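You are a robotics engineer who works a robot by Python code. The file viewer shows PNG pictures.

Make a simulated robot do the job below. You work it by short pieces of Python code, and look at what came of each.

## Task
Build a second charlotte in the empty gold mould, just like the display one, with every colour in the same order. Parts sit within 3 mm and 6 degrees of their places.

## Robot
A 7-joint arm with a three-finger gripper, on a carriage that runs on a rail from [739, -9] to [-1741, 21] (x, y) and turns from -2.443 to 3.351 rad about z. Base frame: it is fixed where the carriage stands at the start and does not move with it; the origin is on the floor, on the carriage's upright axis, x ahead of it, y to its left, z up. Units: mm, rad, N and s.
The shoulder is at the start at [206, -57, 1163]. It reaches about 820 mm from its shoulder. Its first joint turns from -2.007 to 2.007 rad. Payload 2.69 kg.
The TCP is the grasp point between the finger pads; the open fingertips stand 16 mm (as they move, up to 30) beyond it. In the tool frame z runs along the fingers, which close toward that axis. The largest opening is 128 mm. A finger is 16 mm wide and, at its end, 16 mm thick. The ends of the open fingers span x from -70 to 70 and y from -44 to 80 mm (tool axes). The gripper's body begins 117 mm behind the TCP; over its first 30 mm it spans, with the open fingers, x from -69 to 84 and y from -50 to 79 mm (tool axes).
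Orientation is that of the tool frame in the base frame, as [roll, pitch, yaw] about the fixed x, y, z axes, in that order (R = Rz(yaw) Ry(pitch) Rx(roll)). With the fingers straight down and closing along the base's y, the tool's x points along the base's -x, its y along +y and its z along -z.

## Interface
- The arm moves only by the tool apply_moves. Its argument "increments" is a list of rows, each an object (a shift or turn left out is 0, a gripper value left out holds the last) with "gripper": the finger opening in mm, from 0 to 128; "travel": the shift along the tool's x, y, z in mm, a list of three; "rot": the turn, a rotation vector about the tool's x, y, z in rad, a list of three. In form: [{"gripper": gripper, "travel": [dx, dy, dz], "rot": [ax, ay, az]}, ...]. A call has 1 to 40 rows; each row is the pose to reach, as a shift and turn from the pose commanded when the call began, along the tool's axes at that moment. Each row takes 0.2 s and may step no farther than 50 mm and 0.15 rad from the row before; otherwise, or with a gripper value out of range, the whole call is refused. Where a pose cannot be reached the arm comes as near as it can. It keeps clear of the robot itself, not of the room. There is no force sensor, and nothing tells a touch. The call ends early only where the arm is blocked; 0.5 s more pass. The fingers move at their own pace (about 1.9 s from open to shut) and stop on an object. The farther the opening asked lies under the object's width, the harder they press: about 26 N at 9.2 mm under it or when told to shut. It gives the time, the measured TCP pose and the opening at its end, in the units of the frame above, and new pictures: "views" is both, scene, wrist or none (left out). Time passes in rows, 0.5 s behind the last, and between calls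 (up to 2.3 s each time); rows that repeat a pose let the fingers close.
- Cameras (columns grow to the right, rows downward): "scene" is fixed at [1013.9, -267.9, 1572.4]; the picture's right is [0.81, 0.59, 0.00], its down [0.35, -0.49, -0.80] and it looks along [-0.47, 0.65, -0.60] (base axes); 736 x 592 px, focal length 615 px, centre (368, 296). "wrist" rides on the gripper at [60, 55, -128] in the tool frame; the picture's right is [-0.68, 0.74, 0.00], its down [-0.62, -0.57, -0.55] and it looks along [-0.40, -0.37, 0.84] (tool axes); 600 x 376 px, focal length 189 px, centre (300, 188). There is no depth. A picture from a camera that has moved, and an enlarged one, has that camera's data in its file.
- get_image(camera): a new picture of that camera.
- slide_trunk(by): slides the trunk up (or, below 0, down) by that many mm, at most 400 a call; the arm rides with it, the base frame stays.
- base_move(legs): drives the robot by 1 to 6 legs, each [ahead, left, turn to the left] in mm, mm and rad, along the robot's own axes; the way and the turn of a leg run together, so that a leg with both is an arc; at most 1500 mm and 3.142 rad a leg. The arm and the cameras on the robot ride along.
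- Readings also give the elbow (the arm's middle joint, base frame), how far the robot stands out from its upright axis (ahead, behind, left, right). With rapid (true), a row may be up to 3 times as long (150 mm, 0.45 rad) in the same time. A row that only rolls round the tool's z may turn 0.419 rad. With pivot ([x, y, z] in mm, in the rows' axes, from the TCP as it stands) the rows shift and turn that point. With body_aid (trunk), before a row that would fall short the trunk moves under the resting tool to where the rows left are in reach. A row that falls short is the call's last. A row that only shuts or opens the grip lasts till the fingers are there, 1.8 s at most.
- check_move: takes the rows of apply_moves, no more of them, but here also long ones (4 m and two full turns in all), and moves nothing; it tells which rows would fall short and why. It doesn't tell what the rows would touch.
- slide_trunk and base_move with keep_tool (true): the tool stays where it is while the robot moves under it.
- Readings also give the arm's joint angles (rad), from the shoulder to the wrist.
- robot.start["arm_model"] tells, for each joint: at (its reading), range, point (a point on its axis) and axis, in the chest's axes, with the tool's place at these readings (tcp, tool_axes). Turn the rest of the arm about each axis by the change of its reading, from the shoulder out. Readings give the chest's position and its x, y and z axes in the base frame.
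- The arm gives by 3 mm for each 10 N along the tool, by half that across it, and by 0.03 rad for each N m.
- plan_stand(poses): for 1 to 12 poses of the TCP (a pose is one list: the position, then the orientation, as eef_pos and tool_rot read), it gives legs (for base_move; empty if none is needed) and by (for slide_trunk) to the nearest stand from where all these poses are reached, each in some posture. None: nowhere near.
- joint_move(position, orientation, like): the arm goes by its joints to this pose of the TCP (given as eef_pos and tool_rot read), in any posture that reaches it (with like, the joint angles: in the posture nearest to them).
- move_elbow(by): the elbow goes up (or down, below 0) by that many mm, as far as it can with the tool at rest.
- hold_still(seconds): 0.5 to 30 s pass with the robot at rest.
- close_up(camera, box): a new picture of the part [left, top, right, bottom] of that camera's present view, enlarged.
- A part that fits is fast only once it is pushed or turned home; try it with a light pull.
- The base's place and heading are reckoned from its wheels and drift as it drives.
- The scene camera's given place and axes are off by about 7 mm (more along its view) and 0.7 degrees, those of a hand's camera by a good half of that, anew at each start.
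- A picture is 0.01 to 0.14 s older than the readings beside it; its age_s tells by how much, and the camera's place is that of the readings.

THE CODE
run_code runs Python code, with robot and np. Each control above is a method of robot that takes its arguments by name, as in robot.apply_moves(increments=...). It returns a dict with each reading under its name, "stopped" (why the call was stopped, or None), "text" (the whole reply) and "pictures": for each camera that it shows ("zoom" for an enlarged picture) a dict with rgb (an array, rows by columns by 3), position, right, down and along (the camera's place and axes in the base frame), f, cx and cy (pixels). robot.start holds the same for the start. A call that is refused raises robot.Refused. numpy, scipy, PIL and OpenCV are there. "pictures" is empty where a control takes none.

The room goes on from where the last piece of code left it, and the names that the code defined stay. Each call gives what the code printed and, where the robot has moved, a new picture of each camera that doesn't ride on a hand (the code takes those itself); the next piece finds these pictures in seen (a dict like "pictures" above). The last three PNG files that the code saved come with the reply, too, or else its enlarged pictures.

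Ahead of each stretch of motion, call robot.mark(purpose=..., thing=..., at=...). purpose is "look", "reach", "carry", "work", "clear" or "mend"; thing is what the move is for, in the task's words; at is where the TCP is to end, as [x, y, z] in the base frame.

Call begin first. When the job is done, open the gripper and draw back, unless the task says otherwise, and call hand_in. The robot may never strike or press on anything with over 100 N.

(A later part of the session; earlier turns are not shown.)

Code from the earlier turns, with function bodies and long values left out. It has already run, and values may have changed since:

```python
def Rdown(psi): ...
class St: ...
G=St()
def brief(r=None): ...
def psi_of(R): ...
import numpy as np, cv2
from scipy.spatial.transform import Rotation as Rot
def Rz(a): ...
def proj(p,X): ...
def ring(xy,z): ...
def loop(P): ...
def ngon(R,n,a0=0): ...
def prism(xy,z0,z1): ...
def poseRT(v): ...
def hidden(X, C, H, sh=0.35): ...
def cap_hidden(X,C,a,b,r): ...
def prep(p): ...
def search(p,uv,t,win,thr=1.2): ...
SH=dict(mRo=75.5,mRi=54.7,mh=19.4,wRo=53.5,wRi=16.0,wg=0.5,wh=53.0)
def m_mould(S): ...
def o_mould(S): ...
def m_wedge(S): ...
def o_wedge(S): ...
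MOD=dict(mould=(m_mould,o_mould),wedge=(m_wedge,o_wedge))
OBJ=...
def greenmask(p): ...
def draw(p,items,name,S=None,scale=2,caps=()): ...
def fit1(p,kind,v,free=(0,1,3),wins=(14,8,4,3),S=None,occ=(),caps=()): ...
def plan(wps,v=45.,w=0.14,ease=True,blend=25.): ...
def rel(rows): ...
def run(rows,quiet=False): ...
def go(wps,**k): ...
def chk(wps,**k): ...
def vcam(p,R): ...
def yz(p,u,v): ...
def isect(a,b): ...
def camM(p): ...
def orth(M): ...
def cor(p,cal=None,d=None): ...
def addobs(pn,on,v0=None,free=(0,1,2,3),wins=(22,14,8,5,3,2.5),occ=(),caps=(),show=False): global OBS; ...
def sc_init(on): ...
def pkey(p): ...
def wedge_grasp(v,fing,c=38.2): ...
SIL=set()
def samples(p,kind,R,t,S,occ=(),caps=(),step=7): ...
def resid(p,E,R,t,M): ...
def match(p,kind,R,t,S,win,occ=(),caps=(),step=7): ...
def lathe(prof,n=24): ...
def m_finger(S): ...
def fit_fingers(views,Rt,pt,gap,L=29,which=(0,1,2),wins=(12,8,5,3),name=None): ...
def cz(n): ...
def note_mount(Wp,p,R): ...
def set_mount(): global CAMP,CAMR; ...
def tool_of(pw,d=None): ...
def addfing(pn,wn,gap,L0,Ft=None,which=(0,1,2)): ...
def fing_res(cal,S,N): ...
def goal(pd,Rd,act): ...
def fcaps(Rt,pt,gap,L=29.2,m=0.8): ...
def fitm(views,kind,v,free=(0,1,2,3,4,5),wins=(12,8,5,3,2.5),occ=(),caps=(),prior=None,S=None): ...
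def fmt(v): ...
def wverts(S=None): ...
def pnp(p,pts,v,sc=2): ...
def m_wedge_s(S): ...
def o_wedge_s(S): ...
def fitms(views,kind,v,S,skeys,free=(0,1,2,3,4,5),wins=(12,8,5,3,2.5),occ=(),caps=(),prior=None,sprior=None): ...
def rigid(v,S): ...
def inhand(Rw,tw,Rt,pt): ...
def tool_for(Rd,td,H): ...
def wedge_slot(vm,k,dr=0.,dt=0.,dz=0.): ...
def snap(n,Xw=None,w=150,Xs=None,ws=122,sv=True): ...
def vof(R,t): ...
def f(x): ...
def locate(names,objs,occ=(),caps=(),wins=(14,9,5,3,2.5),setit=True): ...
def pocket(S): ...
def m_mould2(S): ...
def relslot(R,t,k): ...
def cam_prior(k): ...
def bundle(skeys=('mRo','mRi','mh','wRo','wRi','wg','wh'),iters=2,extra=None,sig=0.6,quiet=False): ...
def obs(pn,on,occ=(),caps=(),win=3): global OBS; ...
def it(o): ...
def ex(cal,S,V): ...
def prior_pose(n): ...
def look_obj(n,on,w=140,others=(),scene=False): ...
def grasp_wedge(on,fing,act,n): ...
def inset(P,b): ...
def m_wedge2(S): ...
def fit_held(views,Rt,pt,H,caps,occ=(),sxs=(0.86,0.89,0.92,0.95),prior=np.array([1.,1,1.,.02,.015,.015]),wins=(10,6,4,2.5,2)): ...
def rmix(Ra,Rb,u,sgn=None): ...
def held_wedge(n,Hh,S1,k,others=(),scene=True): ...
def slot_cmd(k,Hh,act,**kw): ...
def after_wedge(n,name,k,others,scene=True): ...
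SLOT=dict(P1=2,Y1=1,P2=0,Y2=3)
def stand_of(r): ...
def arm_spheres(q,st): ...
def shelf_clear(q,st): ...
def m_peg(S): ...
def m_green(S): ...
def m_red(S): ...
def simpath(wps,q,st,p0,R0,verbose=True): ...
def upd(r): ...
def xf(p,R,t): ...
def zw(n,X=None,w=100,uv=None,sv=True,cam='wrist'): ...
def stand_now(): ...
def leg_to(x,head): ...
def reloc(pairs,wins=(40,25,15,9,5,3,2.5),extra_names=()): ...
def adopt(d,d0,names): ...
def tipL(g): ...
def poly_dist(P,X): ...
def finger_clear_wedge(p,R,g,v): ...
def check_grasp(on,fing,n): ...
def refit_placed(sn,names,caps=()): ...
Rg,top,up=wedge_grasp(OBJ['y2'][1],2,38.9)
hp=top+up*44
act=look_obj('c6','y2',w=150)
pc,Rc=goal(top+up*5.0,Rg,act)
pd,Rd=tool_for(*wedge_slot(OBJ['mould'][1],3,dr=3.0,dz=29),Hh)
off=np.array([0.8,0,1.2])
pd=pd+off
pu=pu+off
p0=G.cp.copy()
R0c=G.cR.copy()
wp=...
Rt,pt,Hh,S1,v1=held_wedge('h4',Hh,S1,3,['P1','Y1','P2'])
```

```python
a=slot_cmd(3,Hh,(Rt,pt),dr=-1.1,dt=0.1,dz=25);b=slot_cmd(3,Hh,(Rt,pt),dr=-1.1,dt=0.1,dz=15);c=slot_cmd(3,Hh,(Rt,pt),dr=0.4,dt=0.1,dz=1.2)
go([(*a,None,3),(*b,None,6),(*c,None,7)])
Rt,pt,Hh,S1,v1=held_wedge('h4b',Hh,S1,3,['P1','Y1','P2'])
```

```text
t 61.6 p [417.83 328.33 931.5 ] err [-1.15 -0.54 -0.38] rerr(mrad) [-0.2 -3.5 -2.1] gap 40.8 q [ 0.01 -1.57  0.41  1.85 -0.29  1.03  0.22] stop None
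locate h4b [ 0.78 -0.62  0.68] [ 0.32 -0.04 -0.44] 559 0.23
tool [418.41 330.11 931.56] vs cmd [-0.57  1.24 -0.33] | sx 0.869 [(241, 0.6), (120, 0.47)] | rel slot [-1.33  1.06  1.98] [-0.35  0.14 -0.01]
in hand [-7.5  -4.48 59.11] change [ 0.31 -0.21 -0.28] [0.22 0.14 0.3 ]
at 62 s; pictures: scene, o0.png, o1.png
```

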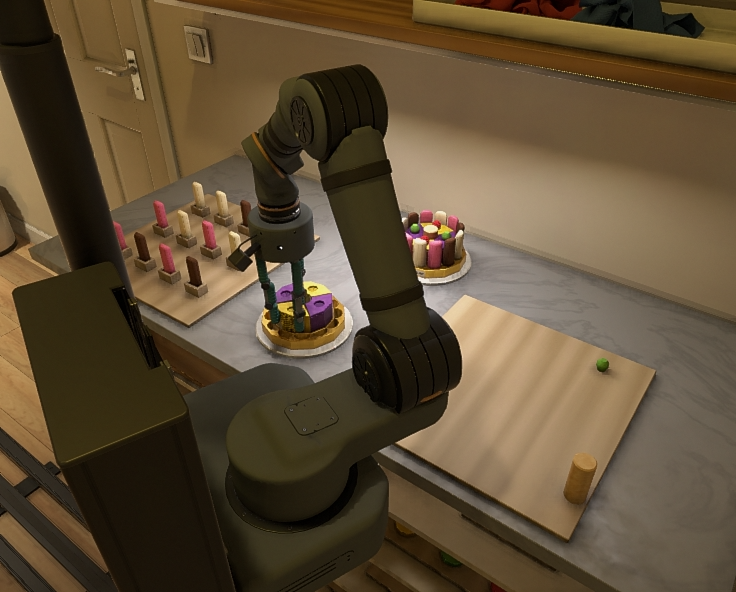

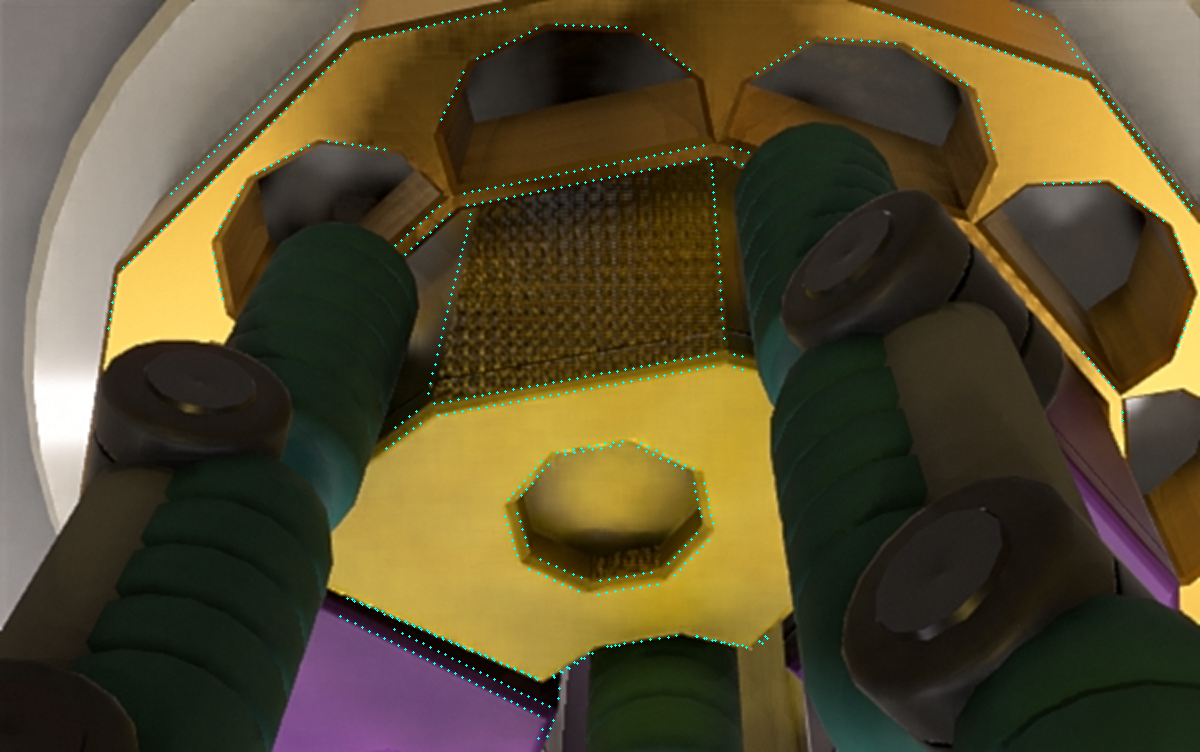

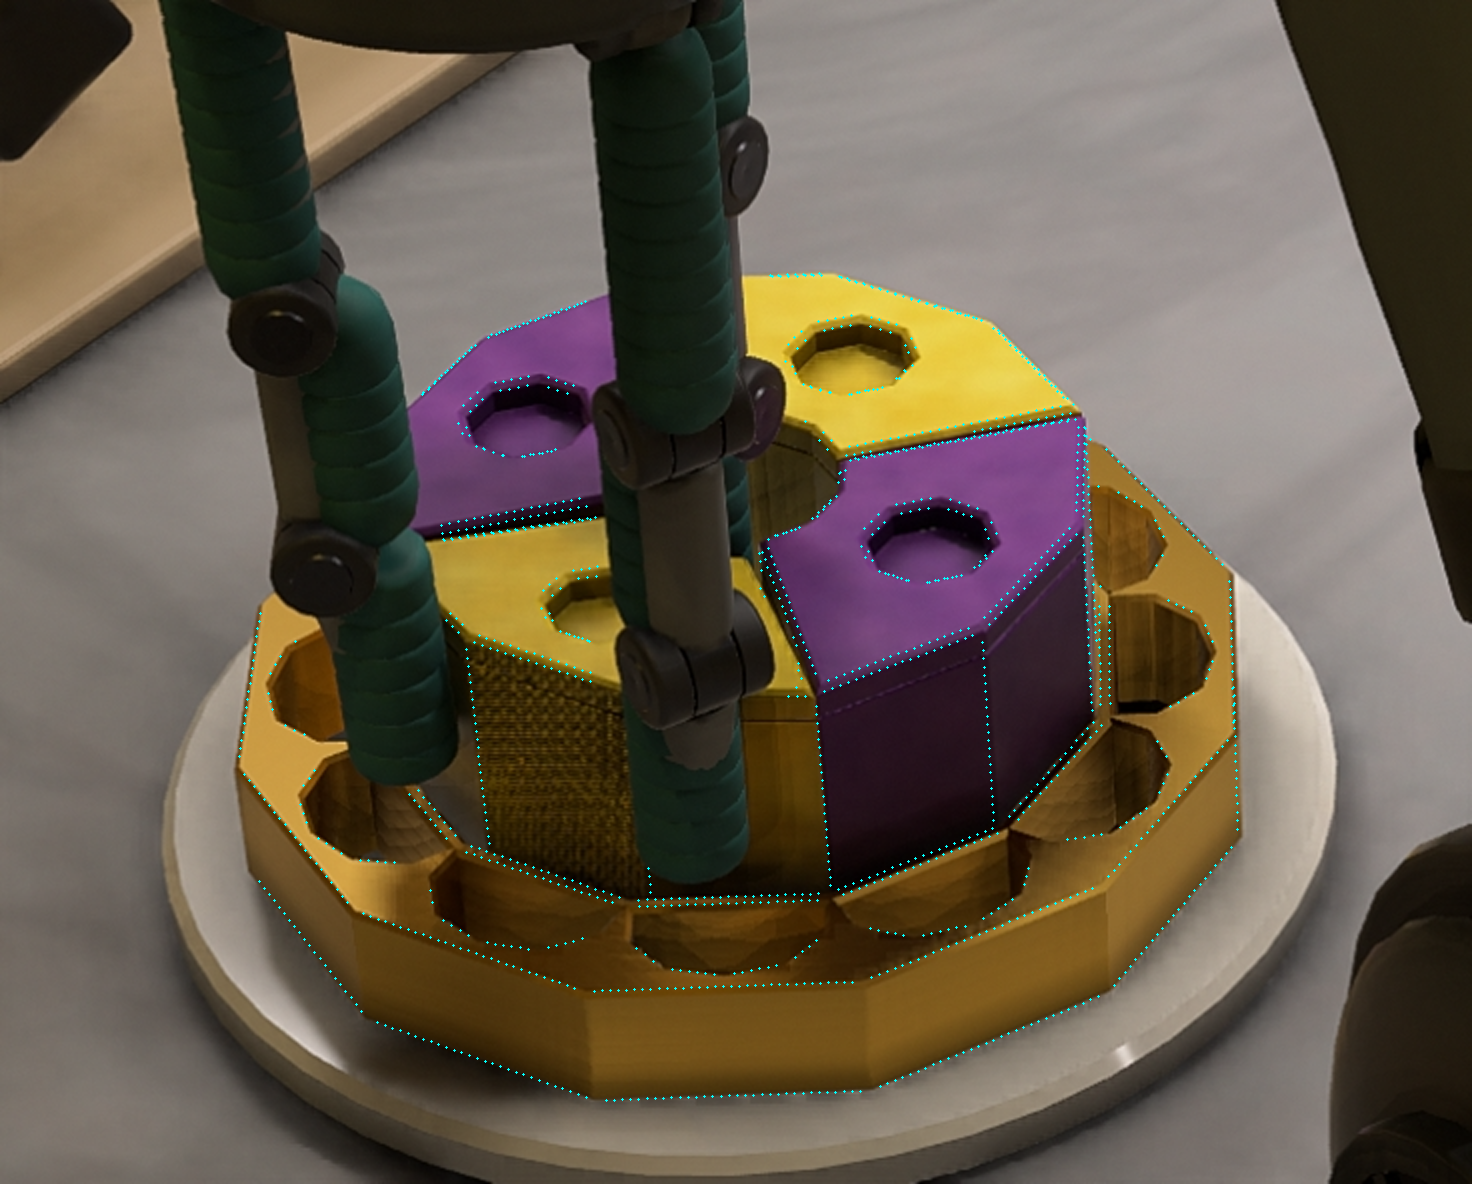

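```python
c=slot_cmd(3,Hh,(Rt,pt),dr=0.1,dt=0.0,dz=2.2)
run([(*c,39),(*c,39)],quiet=True)
robot.mark(purpose='clear',thing='right yellow wedge',at=list(G.cp+[0,0,50]))
p0=G.cp.copy();R0c=G.cR.copy()
run([(p0,R0c,52)]+plan([(p0+[0,0,28],R0c,52,14),(p0+[0,0,50],R0c,52,25)]))
snap('r4',w=230,Xs=[*OBJ['mould'][1][:2],905],Xw=[*OBJ['mould'][1][:2],905],sv=False)
act=prior_pose('r4');caps=fcaps(*act,G.gap,m=2.5)
OBJ['Y2']=['wedge',vof(*wedge_slot(OBJ['mould'][1],3,0,0,1.8))]
WN=['P1','Y1','P2','Y2'];refit_placed('r4s',WN,caps)
act=locate(['r4'],['mould']+WN,caps=caps);print(act[1]-G.cp)
for j,n in enumerate(['r4','r4s']): draw(cz(n),[it(x) for x in ['mould']+WN],'o%d.png'%j,caps=caps)
```

```text
t 64.0 p [416.03 325.72 980.  ] err [-2.3  -1.58 -2.1 ] rerr(mrad) [ 2.9 -4.7  0.8] gap 52.6 q [-0.04 -1.53  0.3   1.79 -0.35  1.23  0.16] stop None
P1 [(123, 0.3)] [0.  0.2 1.8] [-0.04  0.    0.  ]
Y1 [(148, 0.27)] [ 0.14 -0.32  1.8 ] [-0.22  0.    0.  ]
P2 [(279, 0.33)] [-0.61  0.8   1.8 ] [-0.72  0.    0.  ]
Y2 [(240, 0.55)] [-0.02  0.05  1.8 ] [0.21 0.   0.  ]
locate r4 [-0.1  -0.65  0.68] [-0.09  0.05 -0.1 ] 444 0.55
[-1.49  0.06 -2.12]
at 64 s; pictures: scene, o0.png, o1.png
```

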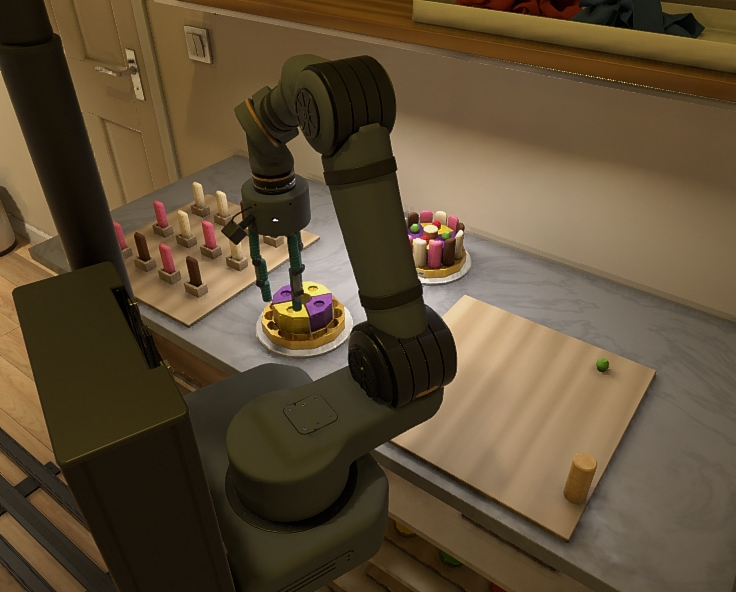

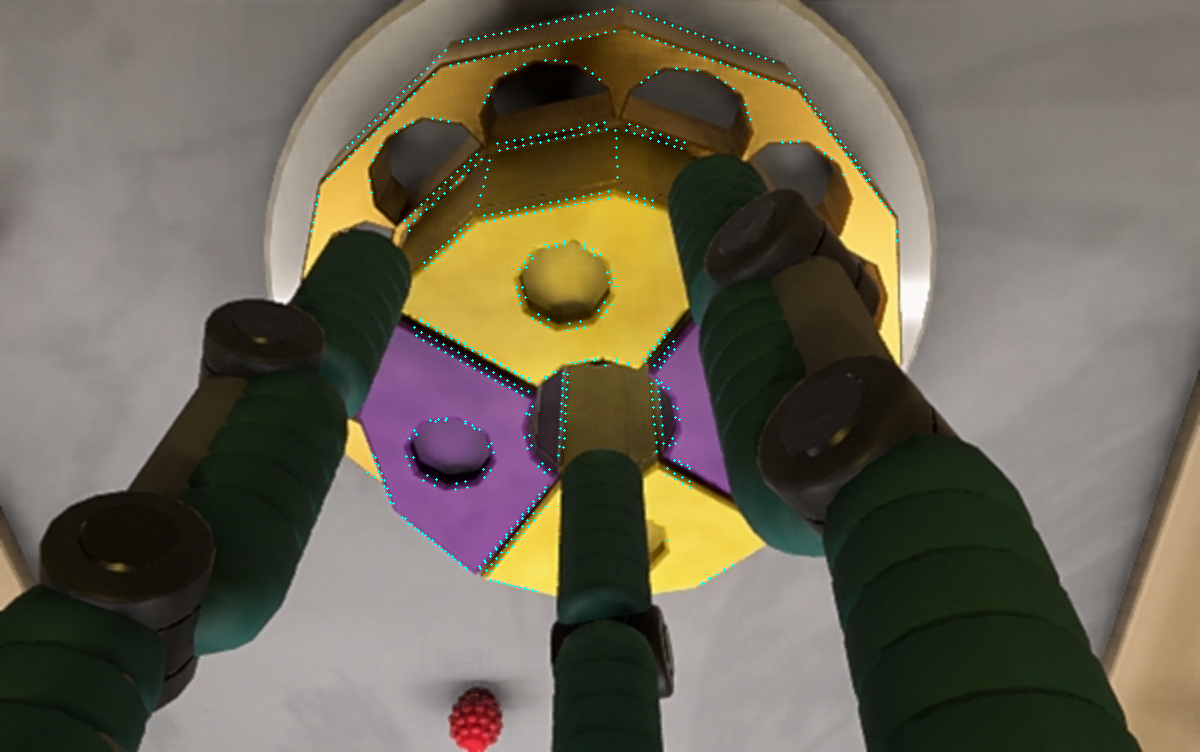

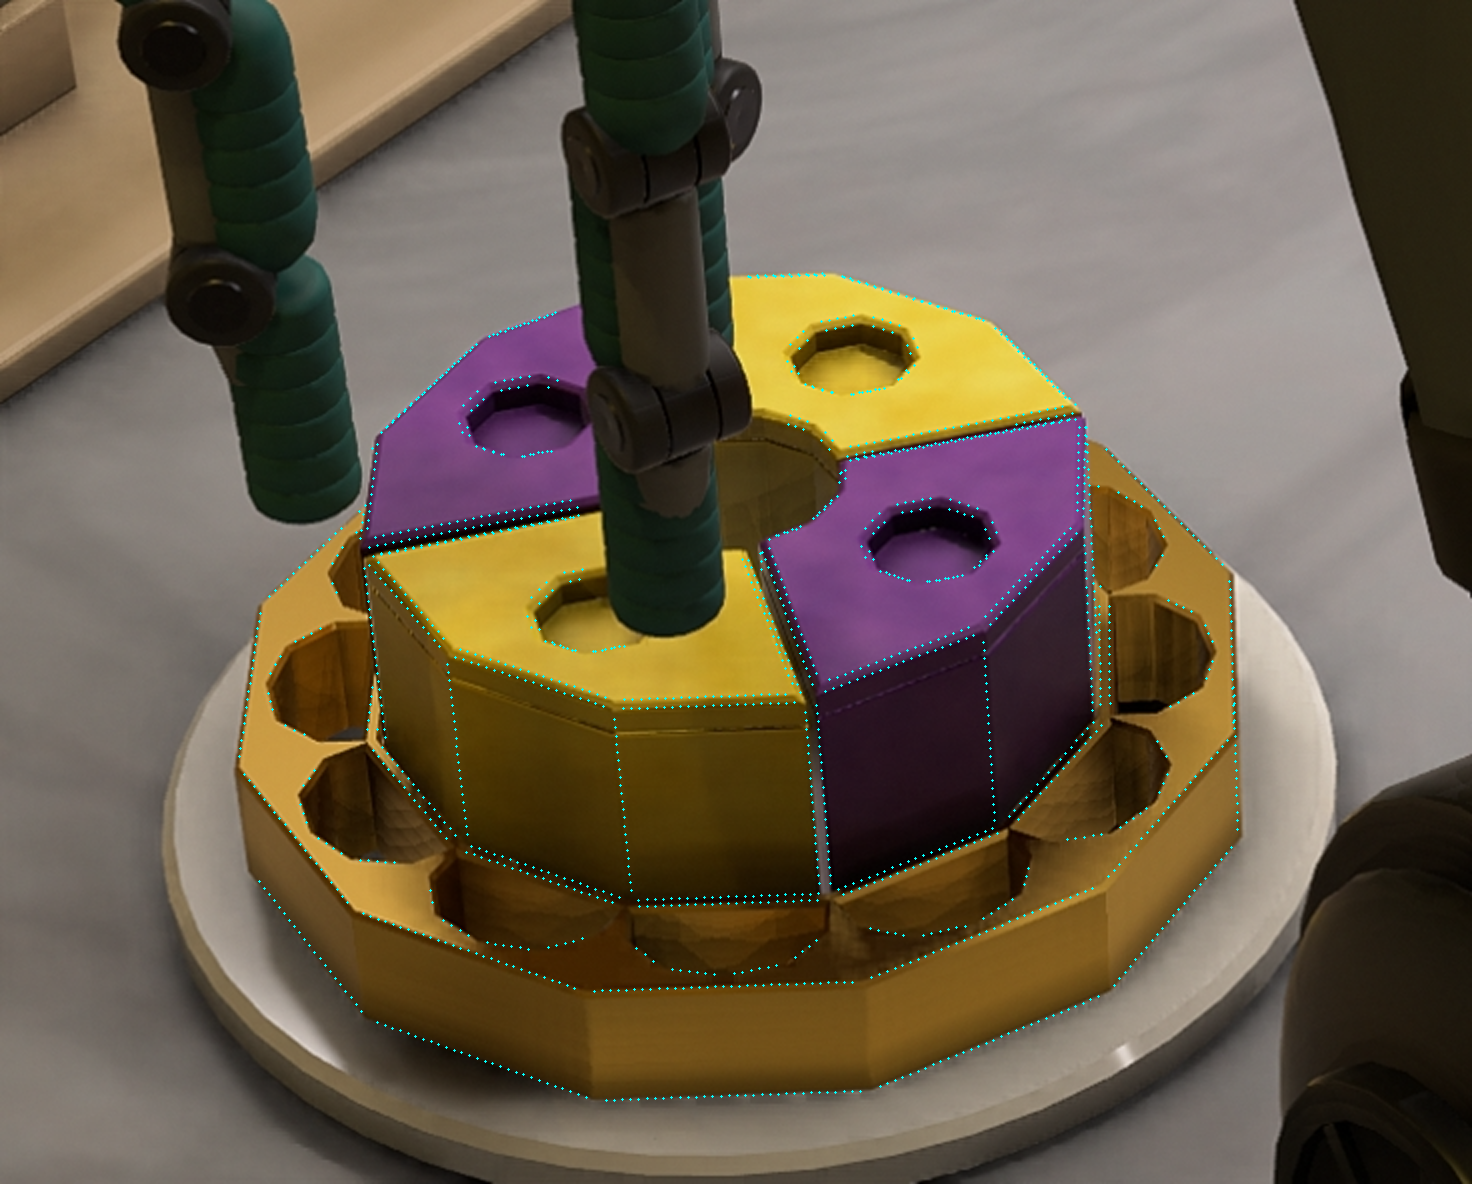

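```python
Rg=Rdown(np.radians(218.4));top=OBJ['peg'][1][:3]+[0,0,SH['ph']]
gp=top+[0,0,29.3-15.5];hp=gp+[0,0,27]
robot.mark(purpose='reach',thing='centre peg',at=list(gp))
wp=[(np.array([590,355,992.]),Rg,50),(np.array([770,345,994.]),Rg,50),(hp+[0,0,2],Rg,50)]
chk(wp,v=48);go(wp,v=48)
def look_round(n,on,w=110,ws=70,zc=None):
    X=OBJ[on][1][:3]+[0,0,zc]
    snap(n,X,w,Xs=X,ws=ws,sv=False)
    Rt,pt=prior_pose(n);caps=fcaps(Rt,pt,G.gap,m=1.5)
    Rt,pt=locate([n],[on],caps=caps,wins=(16,10,6,4,3,2.5));print('tool-cmd',pt-G.cp,1000*Rot.from_matrix(Rt@G.cR.T).as_rotvec())
    draw(cz(n),[it(on)],'o0.png',caps=caps)
    if ws: draw(cz(n+'s'),[it(on)],'o1.png',caps=caps,scale=1)
    return Rt,pt
act=look_round('c7','peg',w=120,ws=110,zc=55)
```

```text
every row is in reach
t 67.0 p [940.95 297.24 986.2 ] err [-1.45  1.3   0.03] rerr(mrad) [4.1 1.2 0.2] gap 50.5 q [ 1.11 -1.07  0.05  2.12 -0.3   1.13 -1.41] stop None
locate c7 [ 0.09 -1.13  0.74] [-0.48  0.09 -0.04] 133 0.13
tool-cmd [-2.73  0.46  0.76] [1.41 2.22 1.33]
at 67 s; pictures: scene, o0.png, o1.png
```

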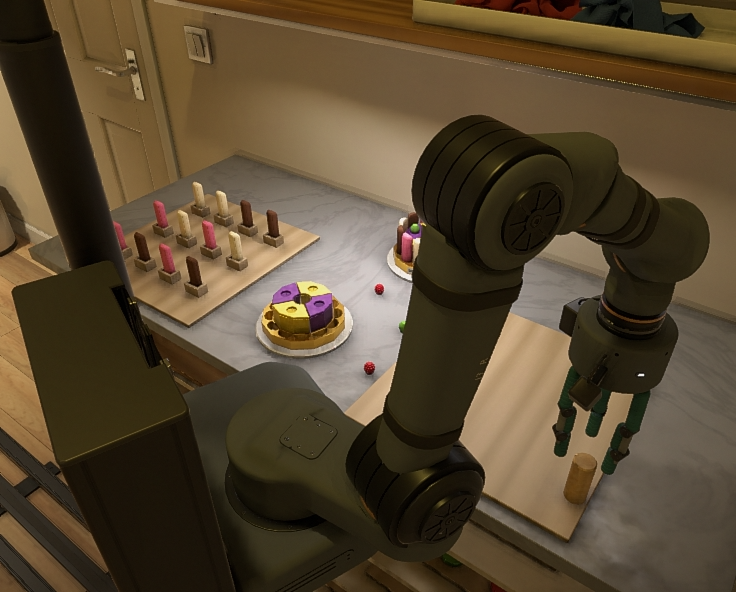

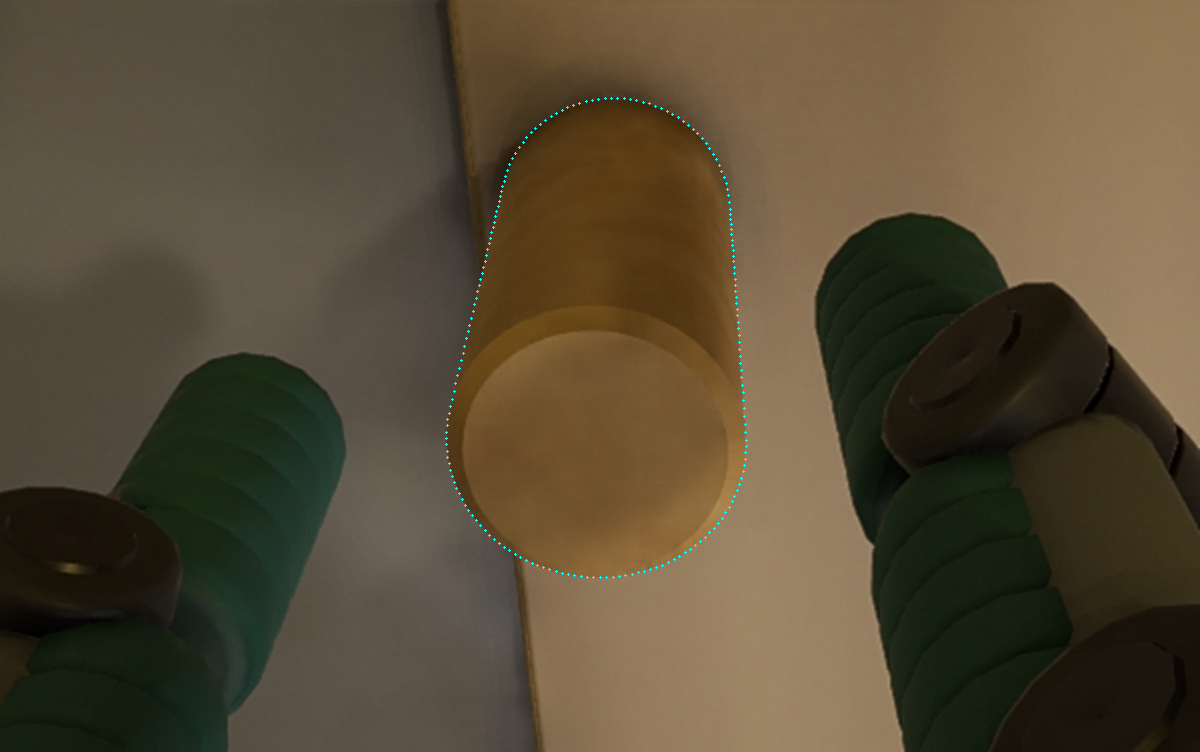

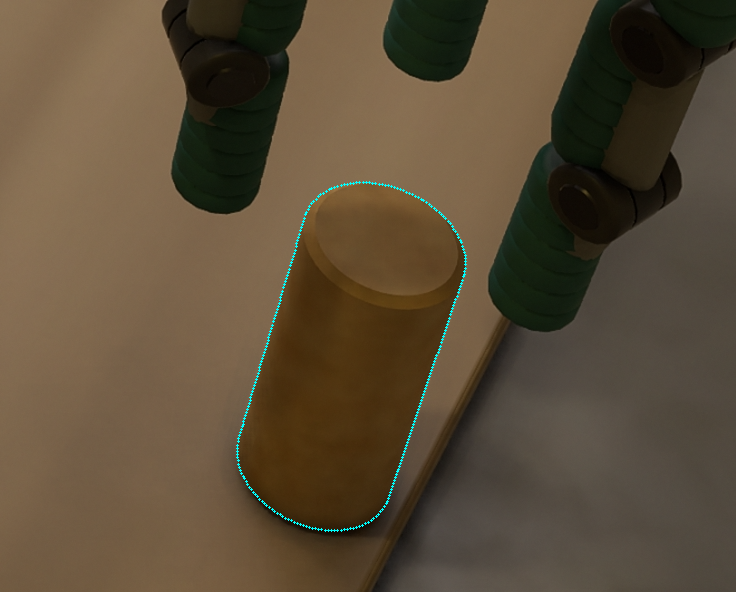

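```python
pc,Rc=goal(gp,Rg,act);pc[0]-=0.5
run(plan([(pc+[0,0,18],Rc,40,10),(pc,Rc,40,10)])+[(pc,Rc,23.5)])
snap('g5',G.p+G.R@[0,0,35],110,Xs=G.p+G.R@[0,0,45],ws=110,sv=False)
Rt,pt=prior_pose('g5');caps=fcaps(Rt,pt,G.gap,m=1.5)
MOD['pegs']=(lambda S:m_peg(S)*[S['sx'],S['sy'],1],MOD['peg'][1]);SIL.add('pegs')
v,e=fitm([cz('g5s')],'peg',OBJ['peg'][1],free=(0,1,4,5),caps=caps,wins=(8,5,3,2.5),prior=np.array([1,1,1,1,.03,.03]));print(fmt(v),e,pt)
draw(cz('g5'),[('peg',*poseRT(v))],'o0.png',caps=caps);draw(cz('g5s'),[('peg',*poseRT(v))],'o1.png',caps=caps,scale=1)
```

```text
t 69.0 p [944.65 296.75 955.2 ] err [ 0.02  1.26 -1.21] rerr(mrad) [-1.3  0.8  3.5] gap 29.2 q [ 1.11 -1.07  0.12  2.19 -0.26  0.97 -1.36] stop None
[943.24 296.13 871.3 ] [ 0.    0.33 -0.18] [(123, 0.08)] [943.98 298.12 954.88]
at 69 s; pictures: scene, o0.png, o1.png
```

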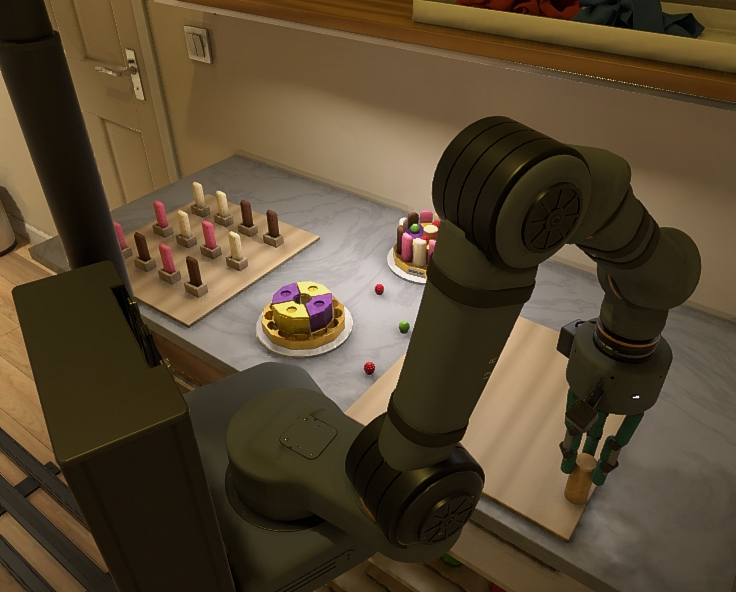

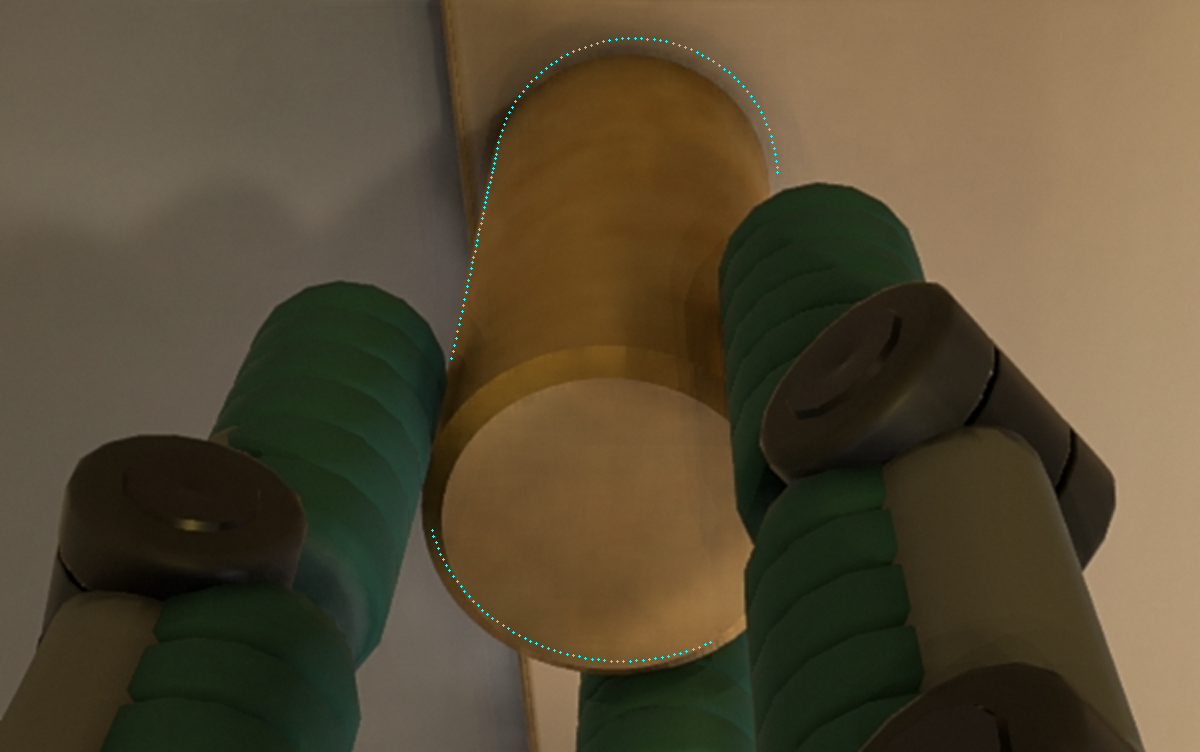

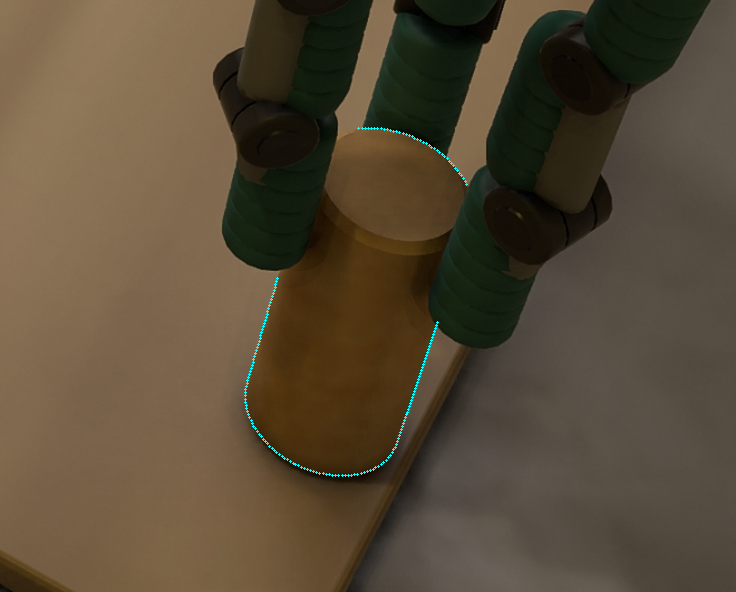

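```python
Rt,pt=locate(['g5'],[],caps=caps) if False else (Rt,pt)
vw,e=fitm([cz('g5')],'peg',v,free=(0,1,2,4,5),caps=caps,wins=(12,8,5,3,2.5),prior=np.array([2,2,1,1,.01,.01]));Hp=inhand(*poseRT(vw),Rt,pt);print(Hp[1],e)
MC=OBJ['mould'][1][:3].copy()
Rd=Rdown(np.radians(218.4));pd=MC+[0,0,55.3+8]-Rd@Hp[1]+[1,0,1.2]
robot.mark(purpose='carry',thing='centre peg',at=list(pd-[0,0,62]))
p0=G.cp.copy()
wp=[(p0+[-3,1,18],Rd,None,16),(p0+[-60,20,50],Rd,None,38),(np.array([680,365,1026.]),Rd,None,48),(pd+[45,0,8],Rd,None,48),(pd,Rd,None,20)]
chk(wp);go(wp)
def held_round(n,kind,H,others,free=(0,1,2,4,5),wz=110,prior=np.array([1.2,1.2,1.2,1,.02,.02]),zc=45):
    snap(n,w=230,Xs=[*MC[:2],925],Xw=G.p*[1,1,0]+[0,0,915],sv=False);zw(n+'z',G.p+G.R@[0,0,zc],wz,sv=False)
    Rt,pt=prior_pose(n);caps=fcaps(Rt,pt,G.gap,m=2)
    Rt,pt=locate([n,n+'z'],['mould']+list(others),occ=[(kind,Rt@H[0],pt+Rt@H[1])],caps=caps);caps=fcaps(Rt,pt,G.gap)
    occ=[it(o) for o in ['mould']+list(others)];views=[cz(n+'z'),cz(n+'s')]
    v1,e=fitm(views,kind,vof(Rt@H[0],pt+Rt@H[1]),free=free,caps=caps,occ=occ,wins=(10,6,4,2.5),prior=prior)
    H2=inhand(*poseRT(v1),Rt,pt);print('tool',pt,'vs cmd',pt-G.cp,e,'| rel centre',v1[:3]-MC,np.degrees(v1[4:]),'in hand',H2[1],'change',H2[1]-H[1])
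    for j,p in enumerate(views): draw(p,[(kind,*poseRT(v1))]+occ,'o%d.png'%j,caps=caps)
    return Rt,pt,H2,v1
Rt,pt,Hp,v1=held_round('h5','peg',Hp,WN,wz=130,zc=55)
```

```text
[-0.09  0.11 84.04] [(102, 0.12)]
every row is in reach
t 72.7 p [ 410.21  367.72 1017.2 ] err [-3.06  0.29 -1.88] rerr(mrad) [-2.7 -1.4  1.2] gap 29.2 q [-0.01 -1.45  0.37  1.54 -0.42  1.46 -0.02] stop None
locate h5 [ 0.88  0.21 -0.29] [-0.   -0.22 -0.79] 1120 0.49
tool [ 411.49  368.8  1017.63] vs cmd [-1.78  1.37 -1.45] [(89, 0.1), (109, 0.17)] | rel centre [-0.3   1.55 61.65] [ 0.03 -0.32] in hand [-0.37 -0.32 85.44] change [-0.29 -0.42  1.4 ]
at 73 s; pictures: scene, o0.png, o1.png
```

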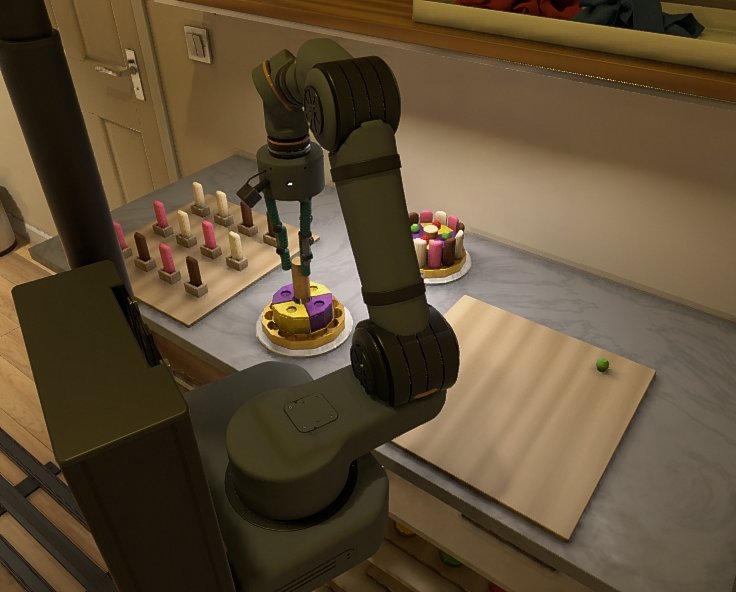

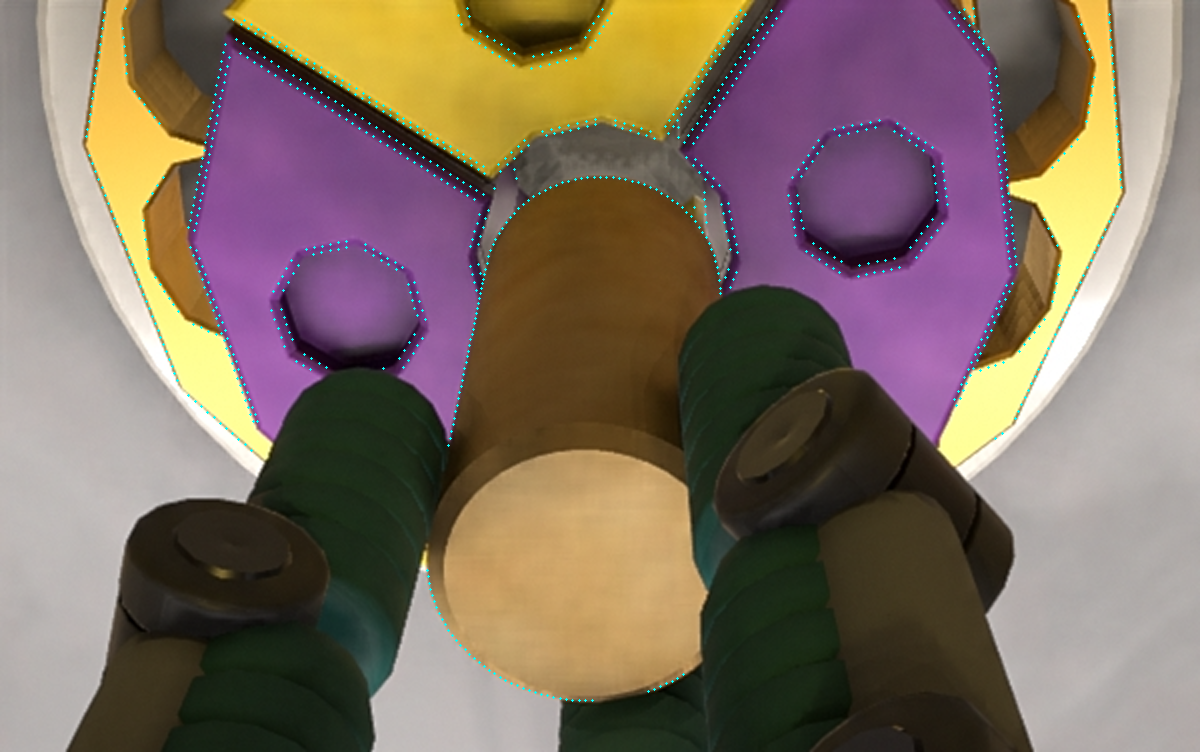

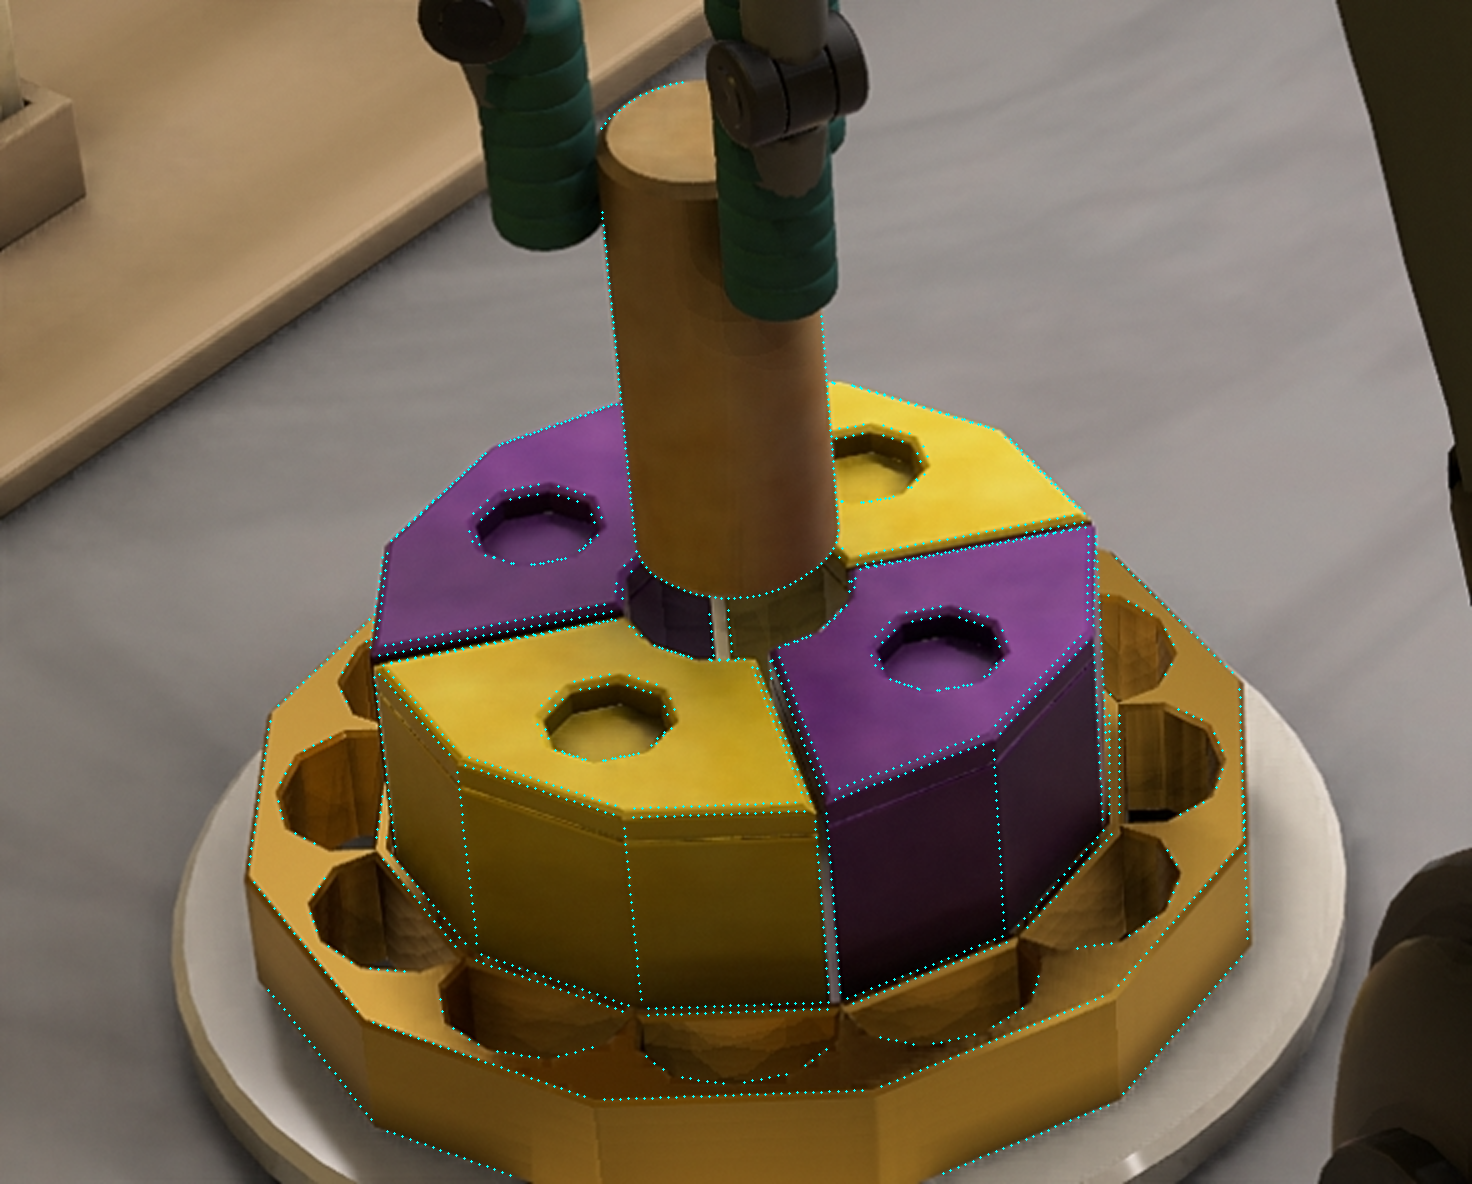

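```python
p0=G.cp.copy();R0c=G.cR.copy()
go([(p0+[0,-1.6,-3],R0c,None,3),(p0+[-0.1,-1.6,-14],R0c,None,6),(p0+[-0.4,-1.4,-60.2],R0c,None,12)])
Rt,pt,Hp,v1=held_round('h5b','peg',Hp,WN,wz=130,zc=25,prior=np.array([.6,.6,.6,1,.005,.005]))
```

```text
t 74.9 p [412.31 367.02 957.5 ] err [-0.56  0.99 -1.38] rerr(mrad) [-2.7 -1.4  1.2] gap 29.2 q [ 0.06 -1.53  0.46  1.65 -0.33  1.21  0.07] stop None
locate h5b [ 0.77 -0.79 -1.02] [ 0.13 -0.71  0.37] 1148 0.55
tool [412.2  367.37 957.34] vs cmd [-0.66  1.34 -1.53] [(25, 0.1), (17, 0.23)] | rel centre [ 0.3  -0.05  1.86] [ 0.11 -0.25] in hand [-0.21 -0.15 84.95] change [ 0.16  0.17 -0.5 ]
at 75 s; pictures: scene, o0.png, o1.png
```

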